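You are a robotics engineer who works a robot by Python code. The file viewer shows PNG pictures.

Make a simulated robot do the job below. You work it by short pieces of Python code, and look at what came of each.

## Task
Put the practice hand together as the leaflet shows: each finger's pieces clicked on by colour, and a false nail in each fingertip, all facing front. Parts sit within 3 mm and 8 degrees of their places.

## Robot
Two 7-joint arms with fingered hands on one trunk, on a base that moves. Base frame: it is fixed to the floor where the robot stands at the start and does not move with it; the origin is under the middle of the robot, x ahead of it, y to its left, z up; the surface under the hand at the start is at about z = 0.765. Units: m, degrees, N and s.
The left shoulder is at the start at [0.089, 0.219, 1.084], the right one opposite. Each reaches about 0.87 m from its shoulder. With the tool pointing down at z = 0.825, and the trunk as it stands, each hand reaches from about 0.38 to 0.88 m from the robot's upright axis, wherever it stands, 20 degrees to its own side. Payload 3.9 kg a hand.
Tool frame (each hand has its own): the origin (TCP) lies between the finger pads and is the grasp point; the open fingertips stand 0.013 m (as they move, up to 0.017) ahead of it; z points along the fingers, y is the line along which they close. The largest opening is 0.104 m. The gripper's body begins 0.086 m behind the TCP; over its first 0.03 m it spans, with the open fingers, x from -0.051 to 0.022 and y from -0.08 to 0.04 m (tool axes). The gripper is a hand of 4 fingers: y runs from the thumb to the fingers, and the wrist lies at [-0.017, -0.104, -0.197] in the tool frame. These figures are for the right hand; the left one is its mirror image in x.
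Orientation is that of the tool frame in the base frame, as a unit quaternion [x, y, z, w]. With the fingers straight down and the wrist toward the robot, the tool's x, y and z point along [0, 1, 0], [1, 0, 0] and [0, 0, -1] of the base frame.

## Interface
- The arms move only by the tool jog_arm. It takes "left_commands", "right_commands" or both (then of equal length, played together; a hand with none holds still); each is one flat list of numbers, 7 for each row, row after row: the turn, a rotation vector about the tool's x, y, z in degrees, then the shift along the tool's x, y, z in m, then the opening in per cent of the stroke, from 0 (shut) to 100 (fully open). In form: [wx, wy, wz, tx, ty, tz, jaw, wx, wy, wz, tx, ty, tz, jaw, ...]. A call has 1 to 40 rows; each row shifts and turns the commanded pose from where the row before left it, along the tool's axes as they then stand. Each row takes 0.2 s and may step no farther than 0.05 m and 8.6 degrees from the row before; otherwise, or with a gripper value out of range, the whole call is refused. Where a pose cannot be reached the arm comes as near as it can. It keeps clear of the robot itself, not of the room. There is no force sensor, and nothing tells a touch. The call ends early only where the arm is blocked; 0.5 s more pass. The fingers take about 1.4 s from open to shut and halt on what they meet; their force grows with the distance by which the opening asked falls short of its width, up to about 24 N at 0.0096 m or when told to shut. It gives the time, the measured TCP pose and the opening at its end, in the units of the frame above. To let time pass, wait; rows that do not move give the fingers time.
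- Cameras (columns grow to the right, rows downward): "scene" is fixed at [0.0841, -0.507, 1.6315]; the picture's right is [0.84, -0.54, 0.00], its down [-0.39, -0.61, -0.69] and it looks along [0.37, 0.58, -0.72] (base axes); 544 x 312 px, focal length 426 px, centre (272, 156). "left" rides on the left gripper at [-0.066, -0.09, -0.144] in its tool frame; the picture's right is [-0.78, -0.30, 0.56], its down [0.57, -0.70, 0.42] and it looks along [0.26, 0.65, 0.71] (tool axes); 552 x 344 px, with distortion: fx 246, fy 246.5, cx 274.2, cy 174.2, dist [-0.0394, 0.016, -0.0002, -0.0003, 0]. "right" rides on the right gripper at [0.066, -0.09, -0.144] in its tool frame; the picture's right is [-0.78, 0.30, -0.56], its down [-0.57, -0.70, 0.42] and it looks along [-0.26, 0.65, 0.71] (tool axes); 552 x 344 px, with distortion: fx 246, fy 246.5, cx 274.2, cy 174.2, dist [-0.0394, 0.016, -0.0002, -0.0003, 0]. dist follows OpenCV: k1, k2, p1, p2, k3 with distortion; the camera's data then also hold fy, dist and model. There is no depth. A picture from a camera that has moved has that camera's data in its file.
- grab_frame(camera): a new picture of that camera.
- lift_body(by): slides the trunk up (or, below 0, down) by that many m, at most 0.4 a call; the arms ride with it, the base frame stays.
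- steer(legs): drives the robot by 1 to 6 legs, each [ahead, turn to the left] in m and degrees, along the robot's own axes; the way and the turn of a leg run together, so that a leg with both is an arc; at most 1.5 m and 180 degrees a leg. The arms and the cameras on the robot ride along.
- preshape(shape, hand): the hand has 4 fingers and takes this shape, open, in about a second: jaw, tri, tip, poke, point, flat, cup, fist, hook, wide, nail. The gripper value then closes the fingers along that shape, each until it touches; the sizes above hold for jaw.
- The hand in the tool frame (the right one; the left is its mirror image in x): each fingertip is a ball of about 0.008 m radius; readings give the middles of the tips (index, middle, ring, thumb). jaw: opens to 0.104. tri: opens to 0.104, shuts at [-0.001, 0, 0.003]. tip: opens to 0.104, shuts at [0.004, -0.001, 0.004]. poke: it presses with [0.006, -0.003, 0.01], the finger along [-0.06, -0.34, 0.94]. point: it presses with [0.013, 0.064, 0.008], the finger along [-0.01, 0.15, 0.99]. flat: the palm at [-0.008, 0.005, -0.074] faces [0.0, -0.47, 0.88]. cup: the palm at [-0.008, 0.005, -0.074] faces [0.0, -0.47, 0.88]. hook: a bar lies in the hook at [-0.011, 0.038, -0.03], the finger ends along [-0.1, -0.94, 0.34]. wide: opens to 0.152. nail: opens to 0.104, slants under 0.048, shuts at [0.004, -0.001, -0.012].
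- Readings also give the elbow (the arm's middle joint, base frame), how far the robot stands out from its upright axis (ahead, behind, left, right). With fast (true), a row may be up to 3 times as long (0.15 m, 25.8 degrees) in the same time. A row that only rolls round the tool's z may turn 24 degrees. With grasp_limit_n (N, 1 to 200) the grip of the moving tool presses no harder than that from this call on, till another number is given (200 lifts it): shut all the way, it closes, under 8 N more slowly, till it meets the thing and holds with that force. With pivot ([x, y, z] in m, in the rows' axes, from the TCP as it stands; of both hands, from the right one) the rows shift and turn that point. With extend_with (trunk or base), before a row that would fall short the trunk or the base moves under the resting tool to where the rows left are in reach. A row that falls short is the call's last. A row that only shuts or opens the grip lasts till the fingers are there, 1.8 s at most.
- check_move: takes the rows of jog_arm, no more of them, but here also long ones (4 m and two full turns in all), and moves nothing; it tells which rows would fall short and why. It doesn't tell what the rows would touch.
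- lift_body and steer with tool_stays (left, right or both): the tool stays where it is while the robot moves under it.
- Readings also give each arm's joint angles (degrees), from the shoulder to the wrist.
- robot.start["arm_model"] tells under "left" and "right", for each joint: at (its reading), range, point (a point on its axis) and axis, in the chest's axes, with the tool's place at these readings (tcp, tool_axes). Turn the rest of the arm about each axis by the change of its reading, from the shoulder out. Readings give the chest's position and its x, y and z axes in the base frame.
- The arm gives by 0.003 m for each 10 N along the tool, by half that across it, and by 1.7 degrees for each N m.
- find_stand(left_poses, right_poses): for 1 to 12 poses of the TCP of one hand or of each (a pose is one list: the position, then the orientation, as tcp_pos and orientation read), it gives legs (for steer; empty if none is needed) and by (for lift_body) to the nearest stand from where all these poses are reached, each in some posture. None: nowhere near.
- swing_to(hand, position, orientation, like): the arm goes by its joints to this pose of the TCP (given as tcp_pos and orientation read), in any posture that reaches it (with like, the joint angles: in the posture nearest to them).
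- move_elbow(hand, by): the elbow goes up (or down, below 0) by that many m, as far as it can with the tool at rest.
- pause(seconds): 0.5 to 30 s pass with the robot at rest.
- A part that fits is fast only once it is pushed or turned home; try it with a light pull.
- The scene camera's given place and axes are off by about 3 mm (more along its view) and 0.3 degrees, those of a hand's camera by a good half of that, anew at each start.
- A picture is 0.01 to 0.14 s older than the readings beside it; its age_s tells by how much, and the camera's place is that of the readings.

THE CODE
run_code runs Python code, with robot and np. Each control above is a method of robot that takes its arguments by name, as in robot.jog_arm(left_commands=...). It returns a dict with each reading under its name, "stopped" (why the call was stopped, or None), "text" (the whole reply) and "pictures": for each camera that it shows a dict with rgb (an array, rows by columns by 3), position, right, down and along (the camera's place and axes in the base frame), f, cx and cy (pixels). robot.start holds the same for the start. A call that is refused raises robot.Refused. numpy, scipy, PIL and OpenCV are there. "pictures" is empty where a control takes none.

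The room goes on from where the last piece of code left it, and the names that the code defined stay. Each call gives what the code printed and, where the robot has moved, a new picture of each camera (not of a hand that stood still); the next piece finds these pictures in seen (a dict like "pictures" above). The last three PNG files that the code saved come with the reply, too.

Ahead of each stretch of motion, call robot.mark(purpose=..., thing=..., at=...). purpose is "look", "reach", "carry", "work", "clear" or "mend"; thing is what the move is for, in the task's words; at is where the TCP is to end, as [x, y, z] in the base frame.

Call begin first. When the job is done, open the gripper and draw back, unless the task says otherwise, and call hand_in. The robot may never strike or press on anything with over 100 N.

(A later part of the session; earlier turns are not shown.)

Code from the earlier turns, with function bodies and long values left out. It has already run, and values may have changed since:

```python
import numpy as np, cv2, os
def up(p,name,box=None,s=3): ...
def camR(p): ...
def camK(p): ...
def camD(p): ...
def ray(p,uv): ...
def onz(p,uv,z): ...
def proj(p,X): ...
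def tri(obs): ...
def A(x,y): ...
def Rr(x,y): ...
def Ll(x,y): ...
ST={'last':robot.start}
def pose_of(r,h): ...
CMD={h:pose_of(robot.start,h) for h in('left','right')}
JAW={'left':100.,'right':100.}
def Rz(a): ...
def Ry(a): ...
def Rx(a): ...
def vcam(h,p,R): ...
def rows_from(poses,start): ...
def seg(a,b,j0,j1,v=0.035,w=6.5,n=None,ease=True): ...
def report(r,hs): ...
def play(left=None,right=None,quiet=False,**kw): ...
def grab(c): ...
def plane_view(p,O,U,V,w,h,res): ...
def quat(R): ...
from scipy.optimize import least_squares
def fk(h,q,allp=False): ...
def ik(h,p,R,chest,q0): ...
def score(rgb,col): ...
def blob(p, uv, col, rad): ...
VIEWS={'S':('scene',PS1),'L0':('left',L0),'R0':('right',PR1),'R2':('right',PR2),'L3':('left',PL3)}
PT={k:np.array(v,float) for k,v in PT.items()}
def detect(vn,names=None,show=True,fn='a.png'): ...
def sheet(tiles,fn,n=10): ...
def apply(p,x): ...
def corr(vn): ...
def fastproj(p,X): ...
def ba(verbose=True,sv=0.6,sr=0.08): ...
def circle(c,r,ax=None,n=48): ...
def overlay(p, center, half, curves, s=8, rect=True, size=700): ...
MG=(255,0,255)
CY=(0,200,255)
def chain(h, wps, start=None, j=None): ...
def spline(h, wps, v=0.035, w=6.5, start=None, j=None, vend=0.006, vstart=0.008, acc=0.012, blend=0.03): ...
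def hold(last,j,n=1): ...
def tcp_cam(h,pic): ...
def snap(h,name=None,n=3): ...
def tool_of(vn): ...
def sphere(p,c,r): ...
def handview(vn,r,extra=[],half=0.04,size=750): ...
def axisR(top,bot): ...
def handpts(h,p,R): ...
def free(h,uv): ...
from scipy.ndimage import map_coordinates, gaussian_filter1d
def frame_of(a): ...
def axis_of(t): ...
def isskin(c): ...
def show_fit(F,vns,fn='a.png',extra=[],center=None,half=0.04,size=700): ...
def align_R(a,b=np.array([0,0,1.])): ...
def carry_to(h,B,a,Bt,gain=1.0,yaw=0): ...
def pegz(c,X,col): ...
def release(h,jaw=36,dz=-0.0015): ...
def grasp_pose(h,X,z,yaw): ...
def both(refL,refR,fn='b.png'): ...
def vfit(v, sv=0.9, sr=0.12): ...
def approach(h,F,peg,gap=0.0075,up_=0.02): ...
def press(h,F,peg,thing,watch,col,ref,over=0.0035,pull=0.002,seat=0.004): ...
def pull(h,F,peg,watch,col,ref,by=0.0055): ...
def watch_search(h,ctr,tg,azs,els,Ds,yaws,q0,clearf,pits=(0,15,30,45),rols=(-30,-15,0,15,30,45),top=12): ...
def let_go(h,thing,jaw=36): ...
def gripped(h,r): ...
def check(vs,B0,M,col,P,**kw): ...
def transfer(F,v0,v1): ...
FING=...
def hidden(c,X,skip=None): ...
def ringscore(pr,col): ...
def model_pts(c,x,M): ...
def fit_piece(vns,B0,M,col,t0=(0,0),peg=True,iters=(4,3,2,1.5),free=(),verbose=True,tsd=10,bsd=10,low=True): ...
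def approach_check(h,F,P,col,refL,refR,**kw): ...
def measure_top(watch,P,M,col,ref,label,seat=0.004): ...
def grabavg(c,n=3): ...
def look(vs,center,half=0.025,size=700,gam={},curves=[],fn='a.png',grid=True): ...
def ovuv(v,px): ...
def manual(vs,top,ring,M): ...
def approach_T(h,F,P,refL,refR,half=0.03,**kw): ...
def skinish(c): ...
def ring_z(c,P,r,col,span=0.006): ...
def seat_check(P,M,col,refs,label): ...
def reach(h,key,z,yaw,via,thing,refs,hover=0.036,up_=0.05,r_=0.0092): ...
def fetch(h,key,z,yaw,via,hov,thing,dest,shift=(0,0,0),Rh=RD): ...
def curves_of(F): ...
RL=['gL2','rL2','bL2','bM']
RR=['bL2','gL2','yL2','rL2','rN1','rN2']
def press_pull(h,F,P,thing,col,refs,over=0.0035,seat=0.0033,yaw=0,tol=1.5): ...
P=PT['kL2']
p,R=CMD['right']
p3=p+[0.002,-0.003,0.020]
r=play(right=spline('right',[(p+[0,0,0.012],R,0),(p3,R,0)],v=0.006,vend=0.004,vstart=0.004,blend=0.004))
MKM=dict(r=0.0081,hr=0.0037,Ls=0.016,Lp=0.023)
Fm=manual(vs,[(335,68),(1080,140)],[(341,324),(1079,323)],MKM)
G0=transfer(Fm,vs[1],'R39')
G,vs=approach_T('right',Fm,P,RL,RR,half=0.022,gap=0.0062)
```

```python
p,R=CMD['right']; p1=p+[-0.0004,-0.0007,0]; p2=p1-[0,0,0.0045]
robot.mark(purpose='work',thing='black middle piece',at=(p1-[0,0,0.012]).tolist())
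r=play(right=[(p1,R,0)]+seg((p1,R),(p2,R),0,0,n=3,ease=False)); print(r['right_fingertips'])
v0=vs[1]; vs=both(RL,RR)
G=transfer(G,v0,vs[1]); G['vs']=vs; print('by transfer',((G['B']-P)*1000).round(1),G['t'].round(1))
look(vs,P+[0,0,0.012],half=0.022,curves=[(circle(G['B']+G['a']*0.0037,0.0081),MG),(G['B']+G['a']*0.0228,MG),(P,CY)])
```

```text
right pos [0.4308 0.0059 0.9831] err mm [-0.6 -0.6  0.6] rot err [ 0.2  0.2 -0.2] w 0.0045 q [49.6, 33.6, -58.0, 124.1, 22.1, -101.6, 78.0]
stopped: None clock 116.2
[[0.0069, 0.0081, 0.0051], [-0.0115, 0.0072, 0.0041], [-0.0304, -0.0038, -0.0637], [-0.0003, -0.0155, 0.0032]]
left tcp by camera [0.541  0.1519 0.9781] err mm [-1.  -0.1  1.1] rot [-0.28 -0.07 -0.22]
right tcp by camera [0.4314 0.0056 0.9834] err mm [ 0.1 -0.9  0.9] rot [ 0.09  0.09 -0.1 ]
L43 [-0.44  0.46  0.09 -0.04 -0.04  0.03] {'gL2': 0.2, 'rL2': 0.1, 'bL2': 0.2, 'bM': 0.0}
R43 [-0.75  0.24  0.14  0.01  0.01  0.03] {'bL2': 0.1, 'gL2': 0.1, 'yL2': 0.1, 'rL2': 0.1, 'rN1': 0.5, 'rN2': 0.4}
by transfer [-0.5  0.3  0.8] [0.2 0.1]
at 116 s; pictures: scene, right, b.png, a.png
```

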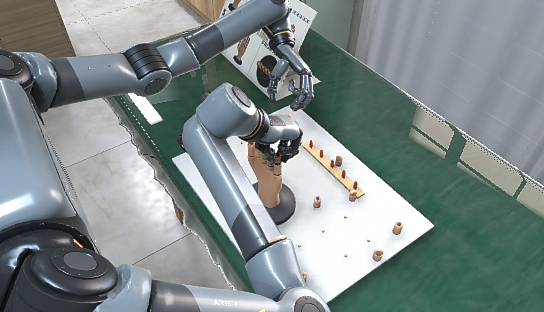

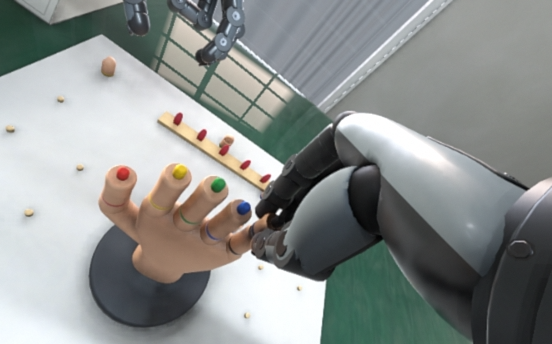

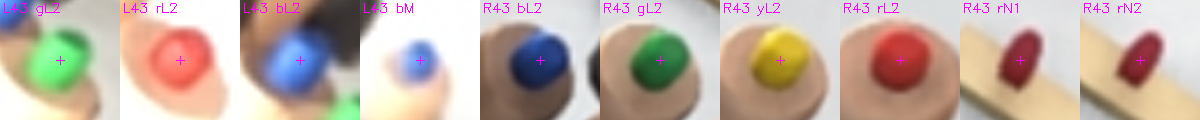

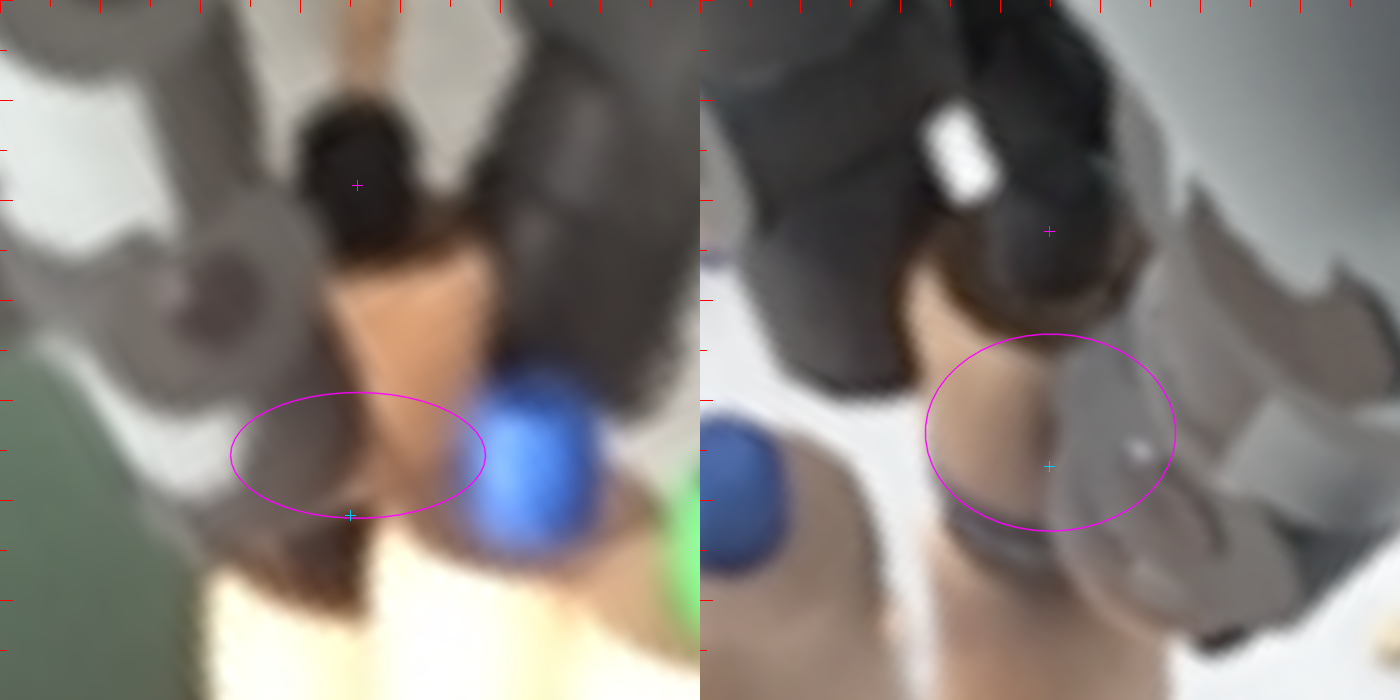

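```python
def home(h,rem,P,M,col,refs,over=0.0035,tol=1.6):
    j=JAW[h]; p1,R=CMD[h]; p2=p1-[0,0,rem+over]; n=max(2,int(np.ceil((rem+over)/0.0026)))
    r=play(**{h:seg((p1,R),(p2,R),j,j,n=n,ease=False)+[(p2,R,j)]}); print(r[h+'_fingertips'])
    give=0.5*(r[h+'_tcp_pos'][2]-p2[2])+0.5*over
    d1,ims=seat_check(P,M,col,refs,'pressed'); ok=False
    if np.nanmin(np.abs(d1))<tol and give<over+0.0015:
        p3=p2+[0,0,give+0.0024]
        r=play(**{h:seg((p2,R),(p3,R),j,j,n=2,ease=False)+[(p3,R,j)]})
        d2,i2=seat_check(P,M,col,refs,'pulled'); ims+=i2; ok=np.nanmax(d2-d1)<0.7
    sheet(ims,'a.png',len(ims)); print('holds' if ok else 'NOT OK'); return ok
ok=home('right',0.0044,P,G['M'],'k',(RL,RR))
```

```text
right pos [0.4301 0.0039 0.9777] err mm [-1.3 -2.6  3.1] rot err [ 0.2 -0.1 -0.1] w 0.0044 q [49.1, 33.7, -58.5, 123.8, 21.3, -100.8, 78.1]
stopped: None clock 117.3
[[0.0069, 0.0081, 0.0051], [-0.0115, 0.0072, 0.0041], [-0.0304, -0.0038, -0.0637], [-0.0003, -0.0155, 0.0032]]
pressed L44 ring off (mm) 0.85 band 4.2 n 8
pressed R44 ring off (mm) 0.3 band 3.9 n 11
right pos [0.4302 0.0062 0.9798] err mm [-1.2 -0.3 -0.5] rot err [ 0.1  0.3 -0.1] w 0.0044 q [49.2, 33.6, -58.3, 124.0, 21.7, -101.2, 78.0]
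stopped: None clock 118.0
pulled L45 ring off (mm) 0.65 band 3.8 n 8
pulled R45 ring off (mm) 0.55 band 3.8 n 11
holds
at 118 s; pictures: scene, right, b.png, a.png
```

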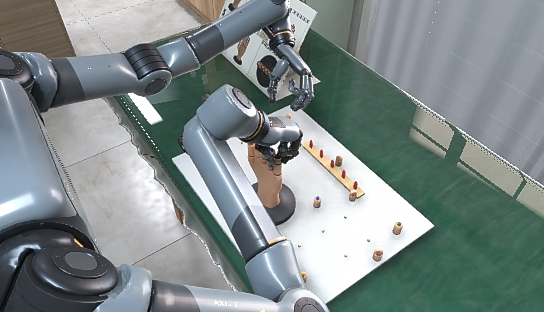

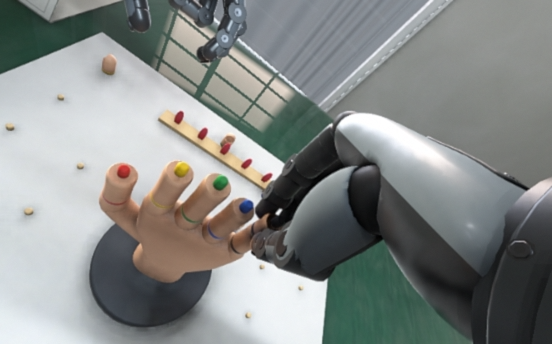

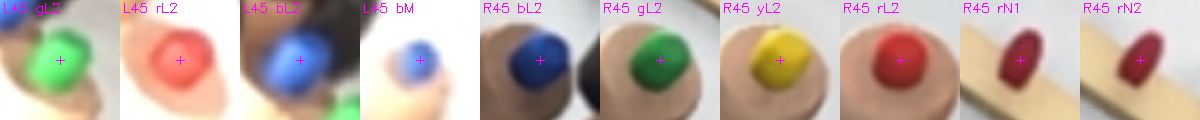

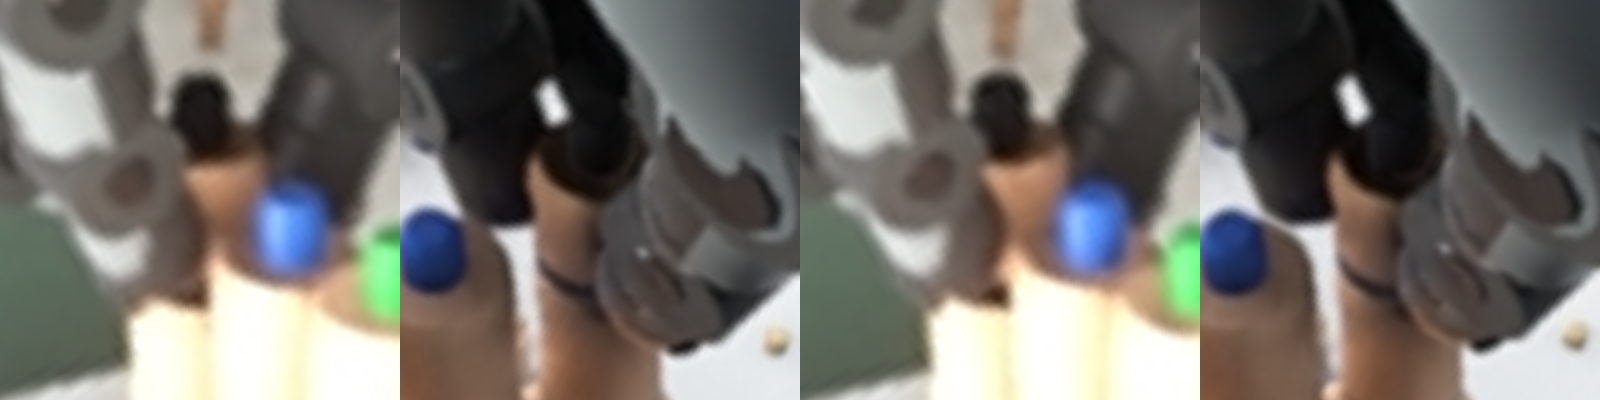

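```python
PT['kM2']=PT['kL2']+[0,0,0.0228-0.0030]; FING['k']=(PT['kH'][:2],0.0086,PT['kM2'][2]-0.004)
let_go('right','black middle piece')
v=reach('right','bM',0.7995,65,[((0.495,-0.06,0.99),45)],'blue middle piece',['rN1','rN2','rN3','rN4','rN5'],up_=0.045,hover=0.038)
```

```text
right pos [ 0.5273 -0.0259  0.8382] err mm [0.3 0.5 0.7] rot err [ 0.1 -0.   0.2] w 0.0406 q [46.1, 36.2, -51.1, 90.2, 67.6, -56.7, -15.9]
stopped: None clock 123.9
right tcp by camera [ 0.5271 -0.0262  0.839 ] err mm [0.1 0.2 1.5] rot [0.28 0.09 0.24]
R46 [-0.    0.33  0.07 -0.04 -0.    0.01] {'rN1': 0.6}
seen at [ 0.5269 -0.0275  0.8101] known [ 0.5267 -0.0271  0.8101]
in tool [ 0.0002 -0.0008  0.0287]
at 124 s; pictures: scene, right, b.png, a.png
```

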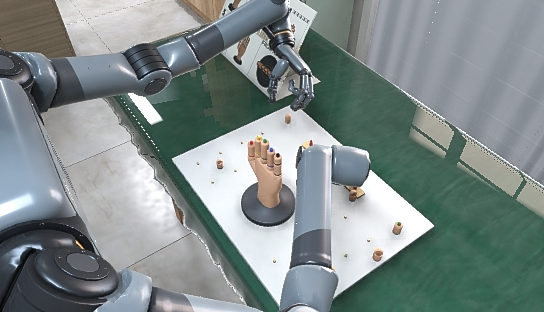

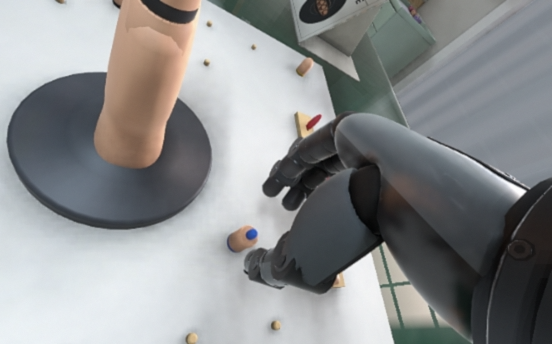

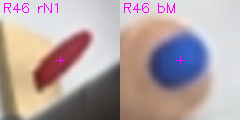

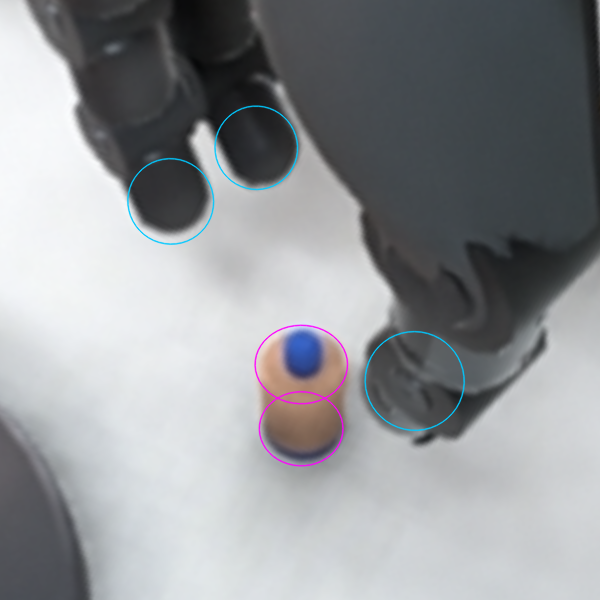

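```python
hov=np.array([0.432,0.027,1.024])
fetch('right','bM',0.800,65,[((0.505,-0.04,1.0),45)],hov,'blue middle piece',[0.429,0.03,1.0])
RL=['gL2','rL2','bL2']; RR=['bL2','gL2','yL2','rL2','kM2','rN1','rN2']
vs=both(RL,RR)
MBM=dict(r=0.0088,hr=0.0038,Ls=0.022,Lp=0.030)
F=fit_piece(vs,hov+[-0.001,0.001,-0.0205],MBM,'b',free=('Lp',))
show_fit(F,vs,half=0.026,size=700,extra=[(PT['bL2'],CY)])
```

```text
right pos [ 0.5278 -0.0266  0.8007] err mm [ 0.8 -0.2  0.7] rot err [0.1 0.1 0. ] w 0.0108 q [44.8, 34.3, -53.7, 85.8, 67.1, -52.5, -18.6]
stopped: None clock 126.7
[[0.0081, 0.0102, 0.0045], [-0.0108, 0.0071, 0.0052], [-0.0295, -0.0072, -0.054], [-0.0001, -0.02, 0.002]]
right pos [0.432  0.0271 1.0237] err mm [ 0.   0.1 -0.3] rot err [-0.1 -0.1  0.2] w 0.0049 q [57.0, 30.2, -54.3, 121.2, 32.1, -106.7, 78.2]
stopped: None clock 130.8
[[0.007, 0.0079, 0.0048], [-0.0117, 0.0071, 0.0041], [-0.0301, -0.0033, -0.0635], [-0.0008, -0.0185, 0.0031]]
left tcp by camera [0.5413 0.1523 0.9774] err mm [-0.7  0.3  0.4] rot [-0.16 -0.01 -0.28]
right tcp by camera [0.432  0.026  1.0257] err mm [-0.  -1.   1.7] rot [-0.04 -0.15  0.25]
L47 [-0.23 -0.24 -0.36  0.03 -0.01 -0.  ] {'gL2': 0.2, 'rL2': 0.2, 'bL2': 0.1}
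R47 [-0.39  0.05 -0.63  0.01 -0.    0.  ] {'bL2': 0.2, 'gL2': 0.2, 'yL2': 0.1, 'rL2': 0.1, 'kM2': 7.9, 'rN1': 0.2, 'rN2': 0.2}
bottom [0.4278 0.0224 1.0044] tilt [2.5 6.8] {'Lp': 0.0311} n 43 pegs 2 med 0.32
at 131 s; pictures: scene, right, b.png, a.png
```

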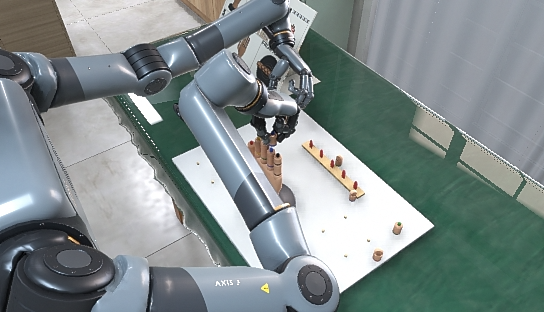

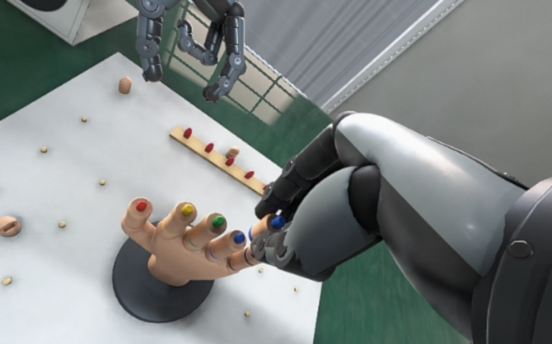

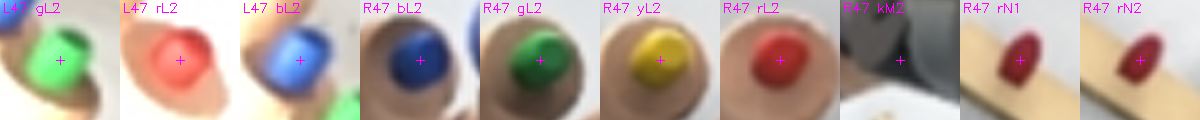

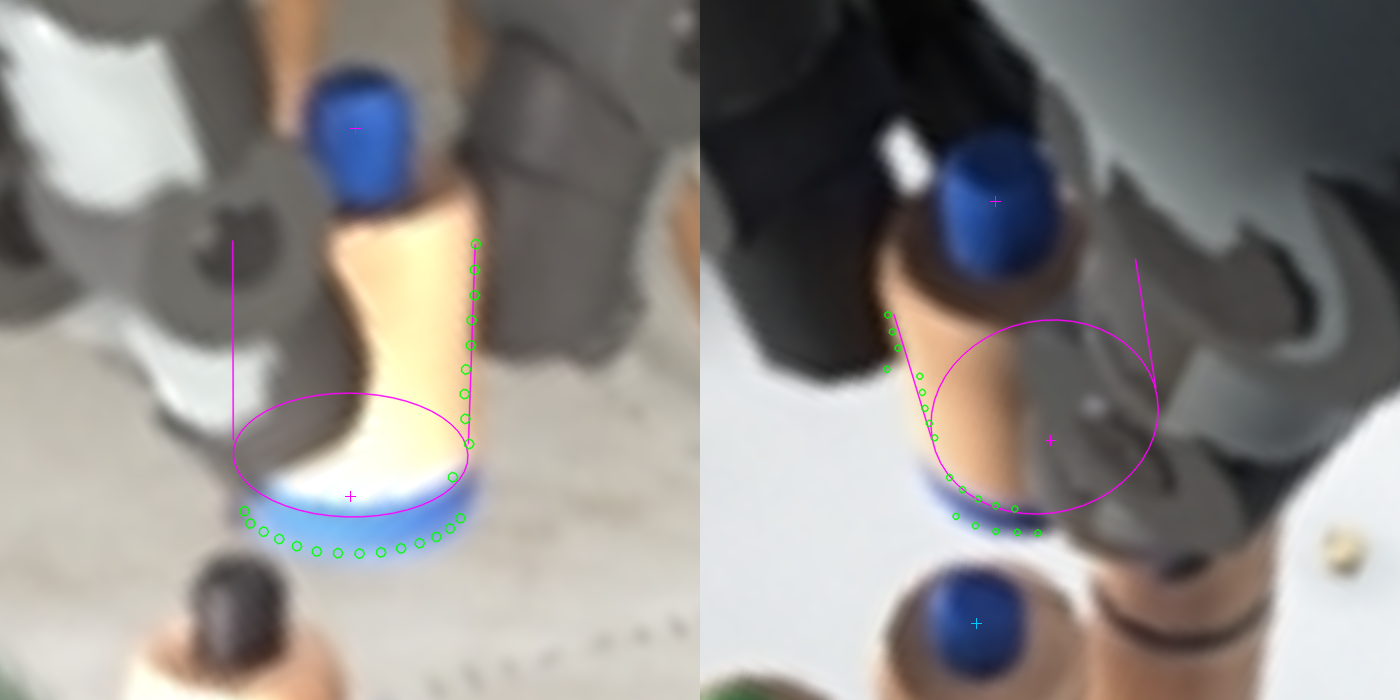

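```python
import inspect
def fit_piece(vns,B0,M,col,t0=(0,0),peg=True,iters=(3,2,1.5,1.5),free=(),verbose=True,tsd=10,bsd=10,low=True):
    M=dict(M); x=np.r_[np.array(B0)*1000,t0]; cs={v:corr(v) for v in vns}
    for W in iters:
        meas=[]; pegs=[]
        for v,c in cs.items():
            img=c['rgb'].astype(float); mp=model_pts(c,x,M)
            P=np.array([m[0] for m in mp]); uv=fastproj(c,P); tn=fastproj(c,P+1e-4*np.array([m[2] for m in mp]))-uv; ot=fastproj(c,P+1e-4*np.array([m[1] for m in mp]))-uv
            sc=c['f']/np.linalg.norm(P[0]-c['position'])/1000
            for i,m in enumerate(mp):
                if hidden(c,m[0],col) or (m[3]=='low' and not low): continue
                n=np.array([tn[i,1],-tn[i,0]]);n/=np.linalg.norm(n); n*=np.sign(n@ot[i])
                ts=np.arange(-W*sc-3,W*sc+3.01,0.2); q=uv[i]+ts[:,None]*n
                if q.min()<0 or q[:,0].max()>img.shape[1]-1 or q[:,1].max()>img.shape[0]-1: continue
                pr=np.stack([map_coordinates(img[...,k],[q[:,1],q[:,0]],order=1) for k in range(3)],1)
                if m[3]=='side': g=-gaussian_filter1d(pr[:,0]-pr[:,2],3,order=1)*5; thr=8
                else:
                    rs={'b':pr[:,2]-pr[:,0],'g':pr[:,1]-pr[:,0],'r':pr[:,0]-pr[:,1],'y':pr[:,1]-pr[:,2],'k':-pr[:,0]*0.7}[col]
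                    g=gaussian_filter1d(rs,3,order=1)*5*(1 if m[3]=='ring' else -1); thr=5
                ok=np.zeros(len(ts),bool)
                for j in range(12,len(ts)-12):
                    if g[j]>=g[j-1] and g[j]>g[j+1]:
                        if m[3]=='low': ok[j]=any(skinish(pr[k]) for k in range(0,j-5,3)) or col!='k'
                        else: ok[j]=skinish(pr[j-10]) and skinish(pr[j-12])
                sco=g*np.exp(-.5*(ts/(W*sc))**2)*ok
                j=np.argmax(sco)
                if sco[j]<thr: continue
                d=0.5*(g[j-1]-g[j+1])/(g[j-1]-2*g[j]+g[j+1]-1e-9)
                meas.append((v,i,uv[i]+(ts[j]+0.2*d)*n,n,m[3]))
            if 'Lp' in M and (peg is True or (peg and v in peg)):
                Xp=x[:3]/1000+axis_of(x[3:5])*M['Lp']
                if not hidden(c,Xp,col):
                    b=blob(c,proj(c,Xp),col,0.0045*c['f']/((Xp-c['position'])@c['along']))
                    if b is not None: pegs.append((v,b[0]))
        def f(y):
            MM=dict(M)
            for i,k in enumerate(free): MM[k]=y[5+i]/1000
            U={v:fastproj(c,np.array([m[0] for m in model_pts(c,y,MM)])) for v,c in cs.items()}
            e=[(U[v][i]-q)@n/0.45 for v,i,q,n,_ in meas]
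            for v,b in pegs: e+=list((fastproj(cs[v],(y[:3]/1000+axis_of(y[3:5])*MM['Lp'])[None])[0]-b)/0.2)
            e+=list((y[3:5]-t0)/tsd)+list((y[:3]-np.array(B0)*1000)/bsd)
            return np.array(e)
        s=least_squares(f,np.r_[x,[M[k]*1000 for k in free]],loss='cauchy',f_scale=1.5); x=s.x[:5]
        for i,k in enumerate(free): M[k]=s.x[5+i]/1000
    if verbose: print('bottom',(x[:3]/1000).round(4),'tilt',x[3:].round(1),{k:round(float(M[k]),4) for k in free},'n',len(meas),'pegs',len(pegs),'med',np.median(np.abs(s.fun)).round(2))
    return dict(B=x[:3]/1000,t=x[3:5],a=axis_of(x[3:5]),M=M,meas=meas,pegs=pegs,x=x,vs=vns)
F=fit_piece(vs,[0.428,0.0235,1.0044],dict(MBM,r=0.0091,Lp=0.031),'b',t0=(2,4),free=('Lp','r'))
show_fit(F,vs,half=0.026,size=700,extra=[(PT['bL2'],CY)])
```

```text
bottom [0.4275 0.0228 1.0048] tilt [3.  5.9] {'Lp': 0.0307, 'r': 0.0091} n 52 pegs 2 med 0.61
at 131 s; pictures: a.png
```

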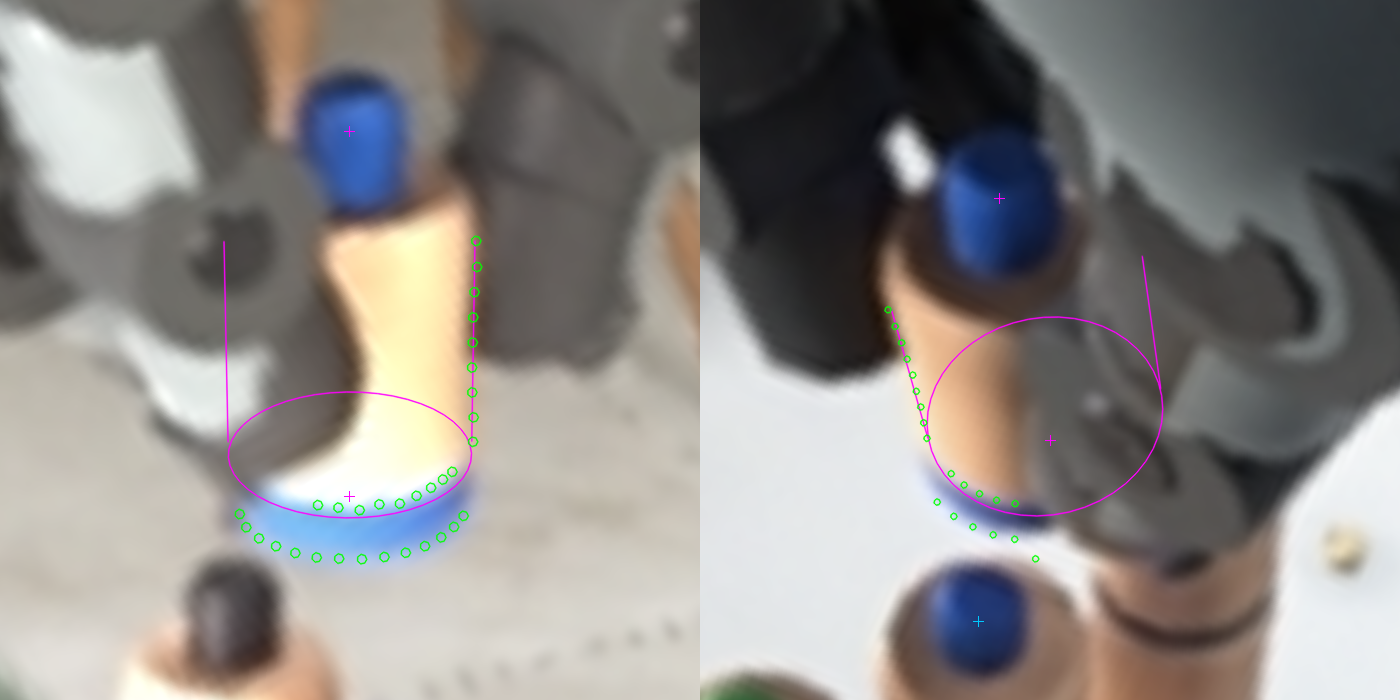

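```python
F['B']=F['B']+[-0.0001,0.0003,0]; MBM=F['M']; P=PT['bL2']
RL=['gL2','rL2','yL2']; RR=['gL2','yL2','rL2','rN1','rN2']
G,vs=approach_T('right',F,P,['gL2','rL2'],RR,half=0.026,gap=0.0068)
```

```text
right pos [0.4325 0.0317 1.0101] err mm [0.4 0.1 0.8] rot err [ 0.1  0.3 -0.1] w 0.0049 q [52.1, 32.1, -55.2, 123.9, 26.5, -100.1, 81.0]
stopped: None clock 132.2
[[0.007, 0.0079, 0.0048], [-0.0117, 0.0071, 0.0041], [-0.0301, -0.0033, -0.0635], [-0.0008, -0.0185, 0.0031]]
left tcp by camera [0.5414 0.1523 0.9774] err mm [-0.6  0.3  0.4] rot [-0.16 -0.01 -0.28]
right tcp by camera [0.4333 0.0309 1.0099] err mm [ 1.2 -0.8  0.6] rot [0.16 0.12 0.05]
L48 [-0.22 -0.17 -0.18  0.04  0.    0.04] {'gL2': 0.3, 'rL2': 0.3}
R48 [-0.34  0.27 -0.64 -0.01 -0.01  0.02] {'gL2': 0.2, 'yL2': 0.1, 'rL2': 0.1, 'rN1': 0.5, 'rN2': 0.5}
by transfer [1.1 0.3 5.8] [ 0.3 -0.2]
at 132 s; pictures: scene, right, b.png, a.png
```

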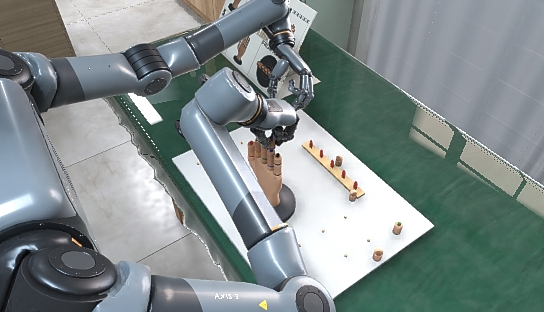

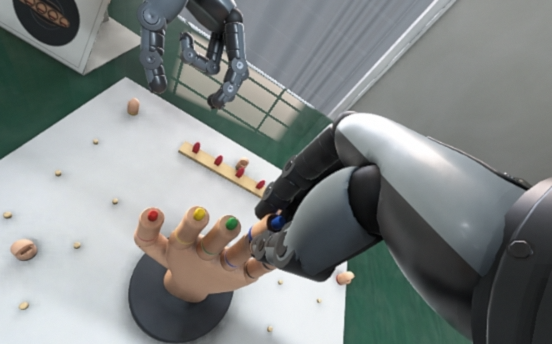

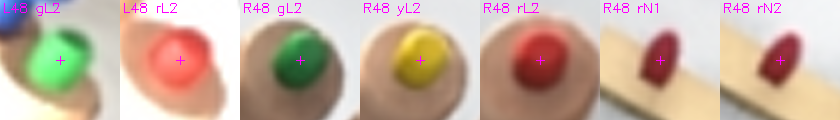

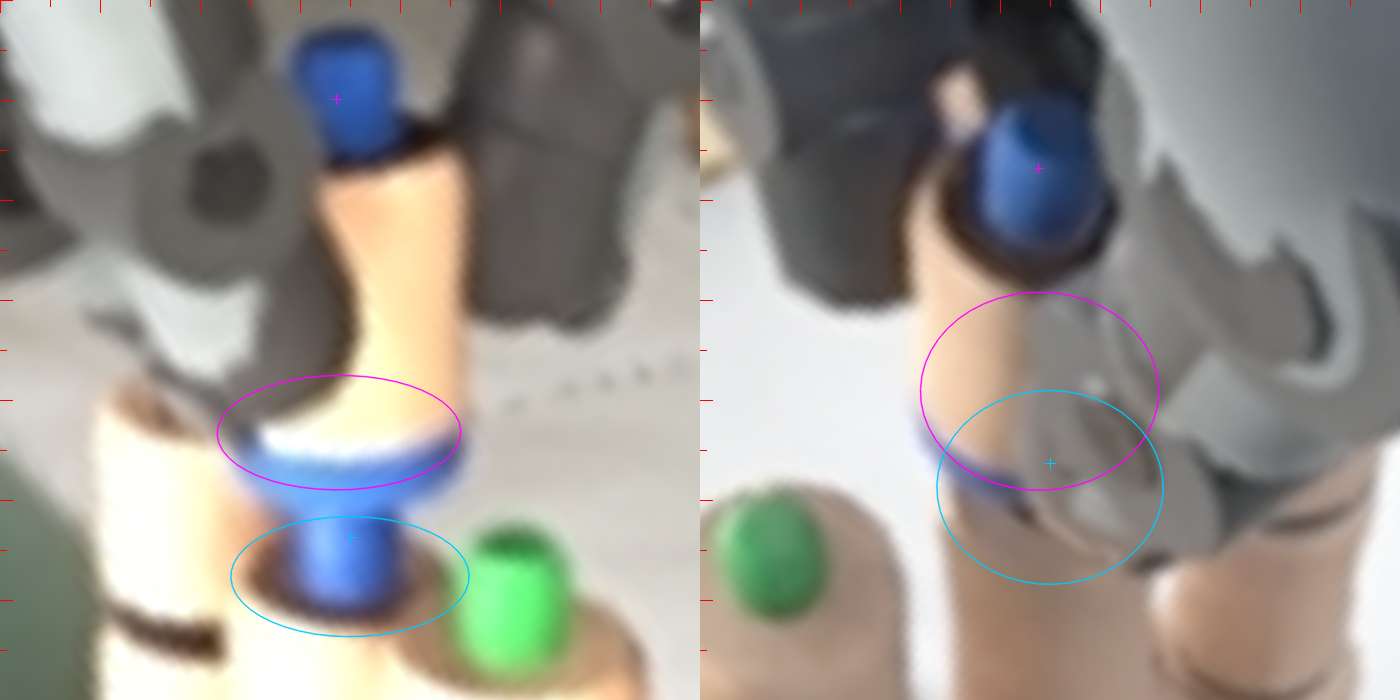

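```python
F2=fit_piece(vs,G['B']+[-0.0007,0.0005,0.002],MBM,'b',t0=G['t'],iters=(2,1.5,1.5),tsd=1.5,bsd=2,low=False); print(((F2['B']-P)*1000).round(1))
def engage(h,corr_xy,z_now,P,thing,depth=0.001):
    j=JAW[h]; p,R=CMD[h]; p1=p+[corr_xy[0],corr_xy[1],0]; d=z_now-(P[2]+depth); p2=p1-[0,0,d]
    robot.mark(purpose='work',thing=thing,at=(p2-[0,0,0.0043]).tolist())
    e0=ST['last'][h+'_tcp_pos'][2]-p[2]
    r=play(**{h:[(p1,R,j)]+seg((p1,R),(p2,R),j,j,n=max(2,int(np.ceil(d/0.002))),ease=False)})
    c=grab(h); e=0.5*(r[h+'_tcp_pos'][2]+tcp_cam(h,c)[0][2])-p2[2]; print('give mm',round(e*1000,1),'before',round(e0*1000,1))
    return e<0.0021
if engage('right',(-0.00045,-0.0007),F2['B'][2],P,'blue middle piece'):
    ok=home('right',0.0043,P,MBM,'b',(['gL2','rL2'],RR))
```

```text
bottom [0.4294 0.03   0.9907] tilt [-0.1 -0.5] {} n 33 pegs 2 med 0.26
[0.9 0.3 8. ]
right pos [0.4319 0.0291 1.0027] err mm [ 0.3 -1.8  0.4] rot err [ 0.1  0.3 -0.1] w 0.0049 q [51.3, 32.4, -55.8, 124.0, 25.7, -99.4, 81.1]
stopped: None clock 133.6
give mm 0.8 before 0.8
right pos [0.4315 0.0306 0.9996] err mm [-0.1 -0.3  5.1] rot err [ 0.1 -0.1  0.1] w 0.0047 q [51.3, 32.9, -56.8, 123.8, 25.2, -98.3, 81.7]
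stopped: None clock 134.5
[[0.007, 0.0079, 0.0048], [-0.0107, 0.0082, 0.0024], [-0.0301, -0.0033, -0.0635], [-0.0008, -0.0185, 0.0031]]
pressed L49 ring off (mm) 0.95 band 3.8 n 8
pressed R49 ring off (mm) 0.6 band 5.5 n 11
right pos [0.4312 0.0302 0.9989] err mm [-0.4 -0.7 -2.3] rot err [-0.   0.4 -0.1] w 0.0047 q [51.5, 32.7, -56.6, 123.9, 25.8, -98.9, 81.6]
stopped: None clock 135.2
pulled L50 ring off (mm) 0.85 band 3.6 n 8
pulled R50 ring off (mm) 0.6 band 5.7 n 13
holds
at 135 s; pictures: scene, right, b.png, a.png
```

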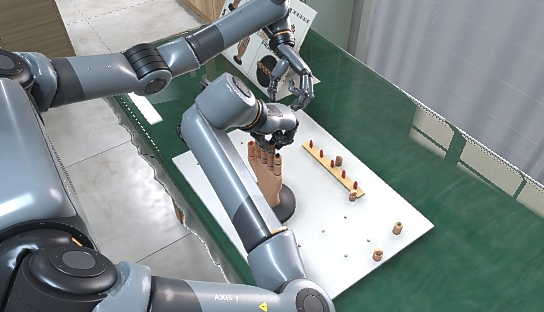

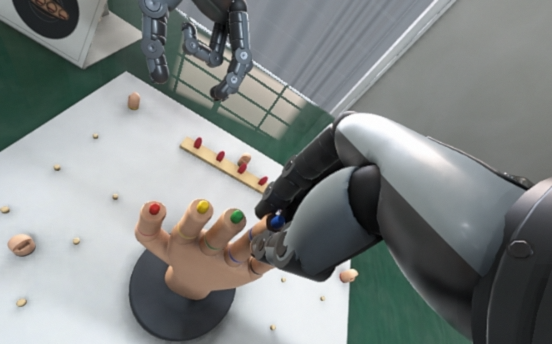

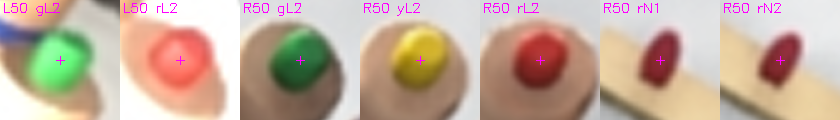

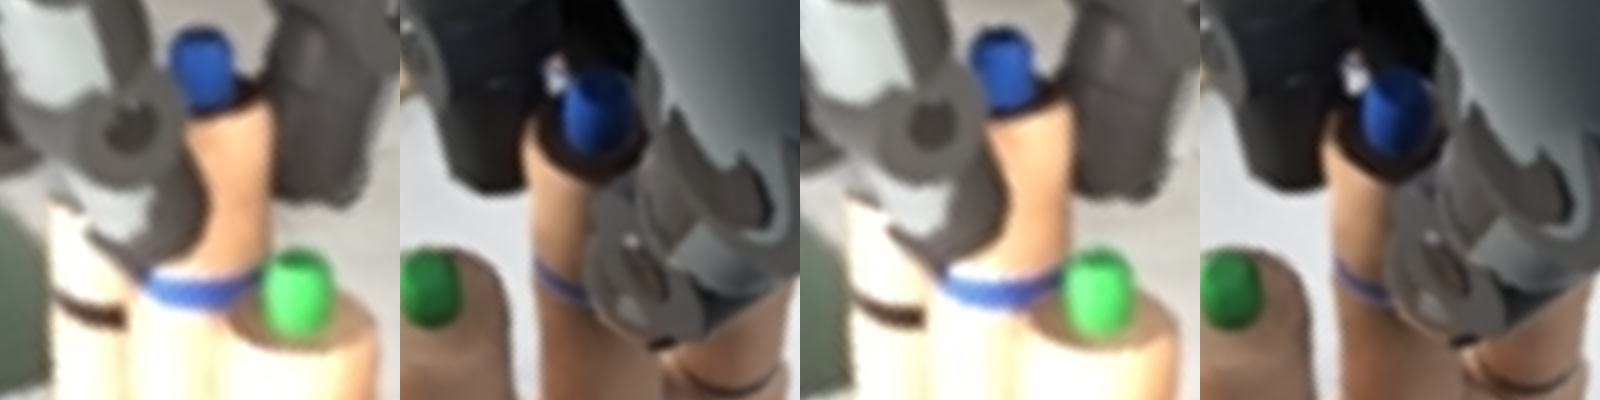

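```python
PT['bM2']=PT['bL2']+[0,0,MBM['Lp']-0.0028]; FING['b']=(PT['bH'][:2],0.0095,PT['bM2'][2]-0.004)
print(PT['gM'])
let_go('right','blue middle piece')
v=reach('right','gM',0.802,20,[((0.56,-0.12,1.0),15)],'green middle piece',[],up_=0.045,hover=0.04)
look([v],[0.553,-0.216,0.795],half=0.025,fn='c.png',gam={v:1})
```

```text
[ 0.6384 -0.1897  0.8136]
right pos [ 0.6385 -0.1893  0.8421] err mm [-0.6  0.1  0.1] rot err [0.  0.3 0.1] w 0.0427 q [46.9, 41.0, -48.5, 75.5, 50.1, -51.2, 19.0]
stopped: None clock 141.4
right tcp by camera [ 0.6397 -0.1898  0.8428] err mm [ 0.5 -0.4  0.8] rot [0.06 0.04 0.02]
R51 [-1.07  0.6   0.6  -0.04 -0.03 -0.05] {'gM': 0.1, 'rN4': 0.8, 'rN5': 0.7}
seen at [ 0.6384 -0.1898  0.8136] known [ 0.6384 -0.1897  0.8136]
in tool [ 0.0003 -0.0006  0.0278]
at 141 s; pictures: scene, right, b.png, a.png, c.png
```

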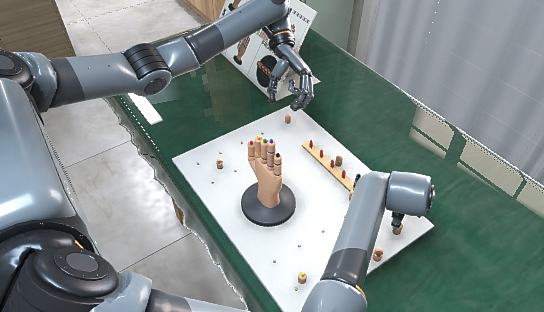

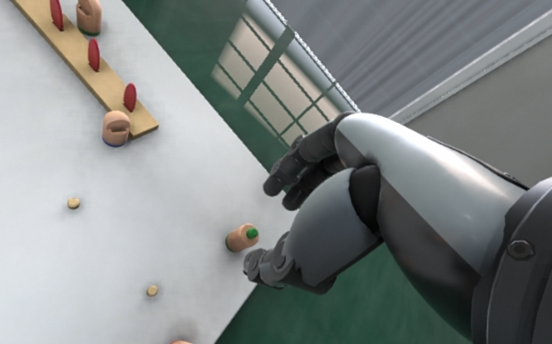

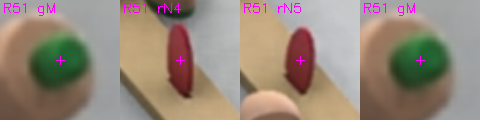

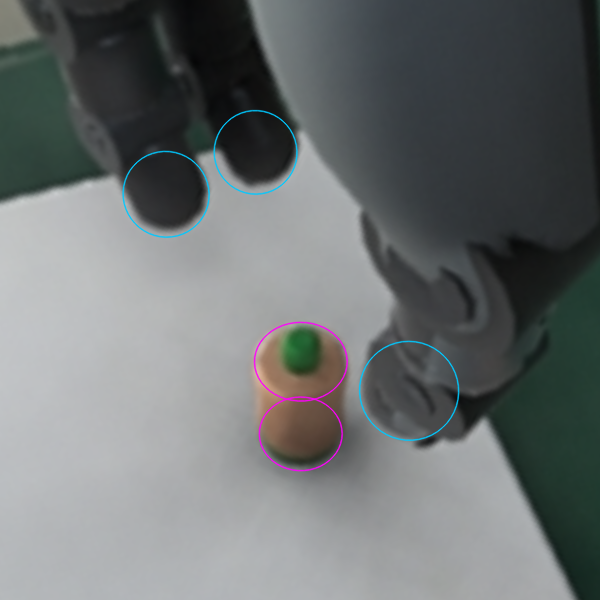

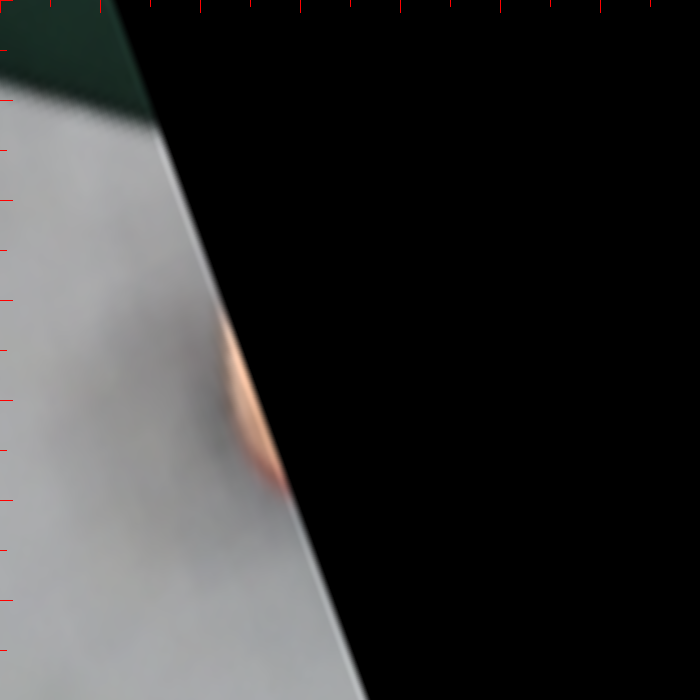

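```python
hov=np.array([0.431,0.054,1.040])
fetch('right','gM',0.802,20,[((0.52,-0.04,1.05),5),((0.46,0.045,1.05),0)],hov,'green middle piece',[0.428,0.054,1.009])
RL=['gL2','rL2','bM2']; RR=['gL2','yL2','rL2','rN1','rN2']
vs=both(RL,RR)
ba(False,sv=0.9,sr=0.12); print({k:PT[k] for k in PT if k[-1]=='2'})
MGM=dict(r=0.0093,hr=0.0038,Ls=0.024,Lp=0.033)
F=fit_piece(vs,hov+[-0.003,0.0,-0.021],MGM,'g',free=('Lp','r'),iters=(4,3,2,1.5,1.5))
show_fit(F,vs,half=0.03,size=700,extra=[(PT['gL2'],CY)])
```

```text
right pos [ 0.6381 -0.1904  0.8029] err mm [-1.  -1.   0.9] rot err [0.1 0.3 0.1] w 0.0117 q [45.6, 38.0, -49.9, 70.3, 48.9, -46.8, 17.6]
stopped: None clock 144.5
[[0.0073, 0.0162, 0.0034], [-0.0105, 0.0099, 0.004], [-0.0299, -0.0068, -0.0557], [-0.0001, -0.013, 0.0019]]
right pos [0.4299 0.0543 1.0402] err mm [-1.1  0.3  0.2] rot err [0.  0.  0.2] w 0.0103 q [62.1, 26.9, -55.8, 118.2, 34.6, -107.9, 81.0]
stopped: None clock 148.9
[[0.008, 0.0162, 0.0028], [-0.0111, 0.0096, 0.003], [-0.0303, -0.0036, -0.0639], [-0.0004, -0.0117, 0.0018]]
left tcp by camera [0.5417 0.1531 0.9771] err mm [-0.3  1.1  0.1] rot [-0.32 -0.   -0.27]
right tcp by camera [0.4308 0.0536 1.0399] err mm [-0.2 -0.4 -0.1] rot [-0.05 -0.17  0.22]
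L52 [ 0.24 -0.66 -0.37  0.08  0.04  0.01] {'gL2': 0.2, 'rL2': 0.1, 'bM2': 3.6}
R52 [-0.17  0.5  -0.61 -0.02 -0.    0.02] {'gL2': 0.3, 'yL2': 0.3, 'rL2': 0.0, 'rN1': 0.4, 'rN2': 0.5}
{'rN2': array([0.6317, 0.0942, 0.8011]), 'bL2': array([0.4288, 0.0296, 0.9832]), 'gL2': array([0.4278, 0.0537, 0.9902]), 'rL2': array([0.4259, 0.1096, 0.9394]), 'yL2': array([0.4269, 0.0775, 0.9795]), 'kL2': array([0.4293, 0.0057, 0.9666]), 'kM2': array([0.4295, 0.0057, 0.9864]), 'bM2': array([0.4285, 0.0297, 1.0106])}
bottom [0.4313 0.0542 1.0191] tilt [4.3 3.8] {'Lp': 0.0325, 'r': 0.0093} n 63 pegs 2 med 0.96
at 149 s; pictures: scene, right, b.png, a.png
```

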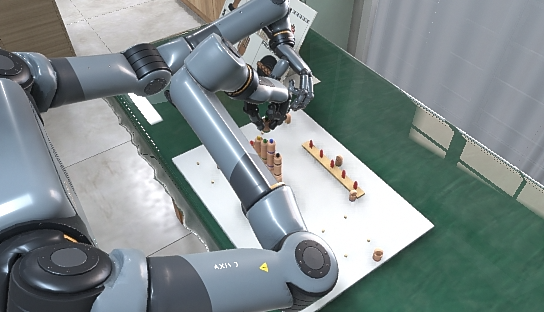

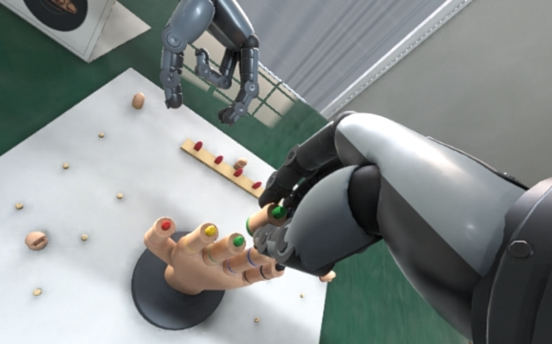

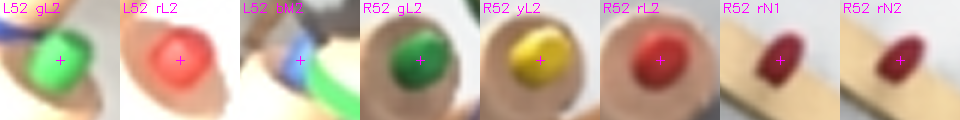

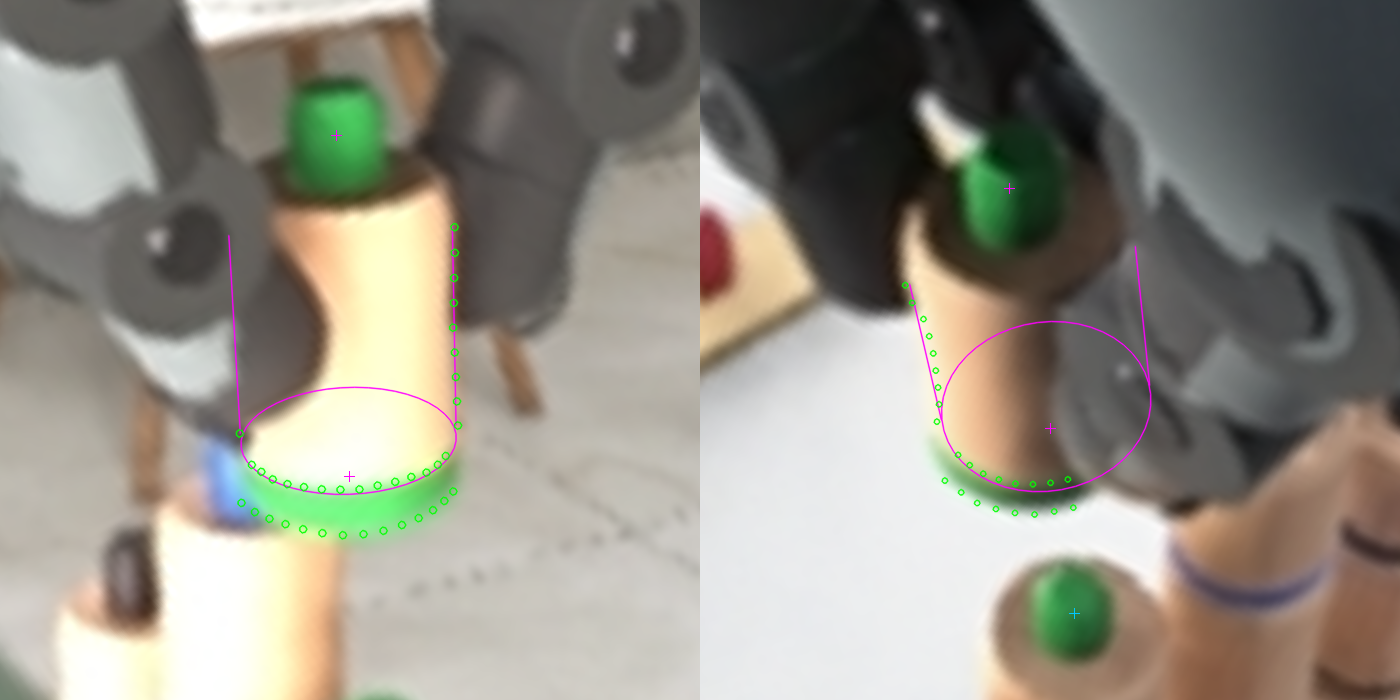

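```python
def tweak(F,dB=(0,0,0),t=None):
    G=dict(F); G['B']=F['B']+np.array(dB)/1000
    if t is not None: G['t']=np.array(t,float); G['a']=axis_of(G['t'])
    G['x']=np.r_[G['B']*1000,G['t']]; return G
F=tweak(F,(0.25,0.45,0),(3.6,2.6)); MGM=F['M']; P=PT['gL2']
def approach_F(h,F,P,col,refL,refR,half=0.026,gap=0.0068,**kw):
    v0=[v for v in F['vs'] if VIEWS[v][0]==h][0]
    approach(h,F,P,gap=gap); vs=both(refL,refR); v1=[v for v in vs if VIEWS[v][0]==h][0]
    G=transfer(F,v0,v1); print('by transfer',((G['B']-P)*1000).round(1),G['t'].round(1))
    G=fit_piece(vs,G['B'],F['M'],col,t0=G['t'],iters=(2.5,2,1.5,1.5),tsd=1.5,bsd=2,low=False,**kw); print('by fit',((G['B']-P)*1000).round(1))
    M=G['M']; Fr=frame_of(G['a'])
    look(vs,P+[0,0,0.016],half=half,curves=[(circle(G['B']+G['a']*M['hr'],M['r'],Fr),MG),(G['B']+G['a']*M.get('Lp',0.02),MG),(circle(P-[0,0,0.0033],M['r']),CY),(P,CY)])
    return G,vs
RL=['rL2','bM2']; RR=['yL2','rL2','rN1','rN2']
G,vs=approach_F('right',F,P,'g',['rL2'],RR)
```

```text
right pos [0.4264 0.0518 1.0172] err mm [ 0.5 -0.3 -0.5] rot err [-0.1  0.1 -0.2] w 0.0095 q [58.1, 29.1, -59.1, 121.5, 27.8, -103.8, 83.8]
stopped: None clock 150.3
[[0.008, 0.0162, 0.0028], [-0.0111, 0.0088, 0.0043], [-0.0303, -0.0036, -0.0639], [0.0005, -0.0114, 0.0029]]
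left tcp by camera [0.5419 0.1533 0.9769] err mm [-0.1  1.3 -0.1] rot [-0.32 -0.   -0.27]
right tcp by camera [0.4262 0.0519 1.0171] err mm [ 0.3 -0.2 -0.6] rot [-0.06  0.01 -0.19]
L53 [ 0.32 -0.84  0.04  0.05  0.02 -0.03] {'rL2': 0.1}
R53 [ 0.76 -0.52  0.11  0.04  0.04  0.01] {'yL2': 0.1, 'rL2': 0.1, 'rN1': 0.2, 'rN2': 0.1}
by transfer [ 1.8 -0.1  6.9] [0.1 0. ]
bottom [0.4298 0.0528 0.9969] tilt [0.4 1.9] {} n 40 pegs 2 med 0.39
by fit [ 2.  -0.9  6.7]
at 150 s; pictures: scene, right, b.png, a.png
```

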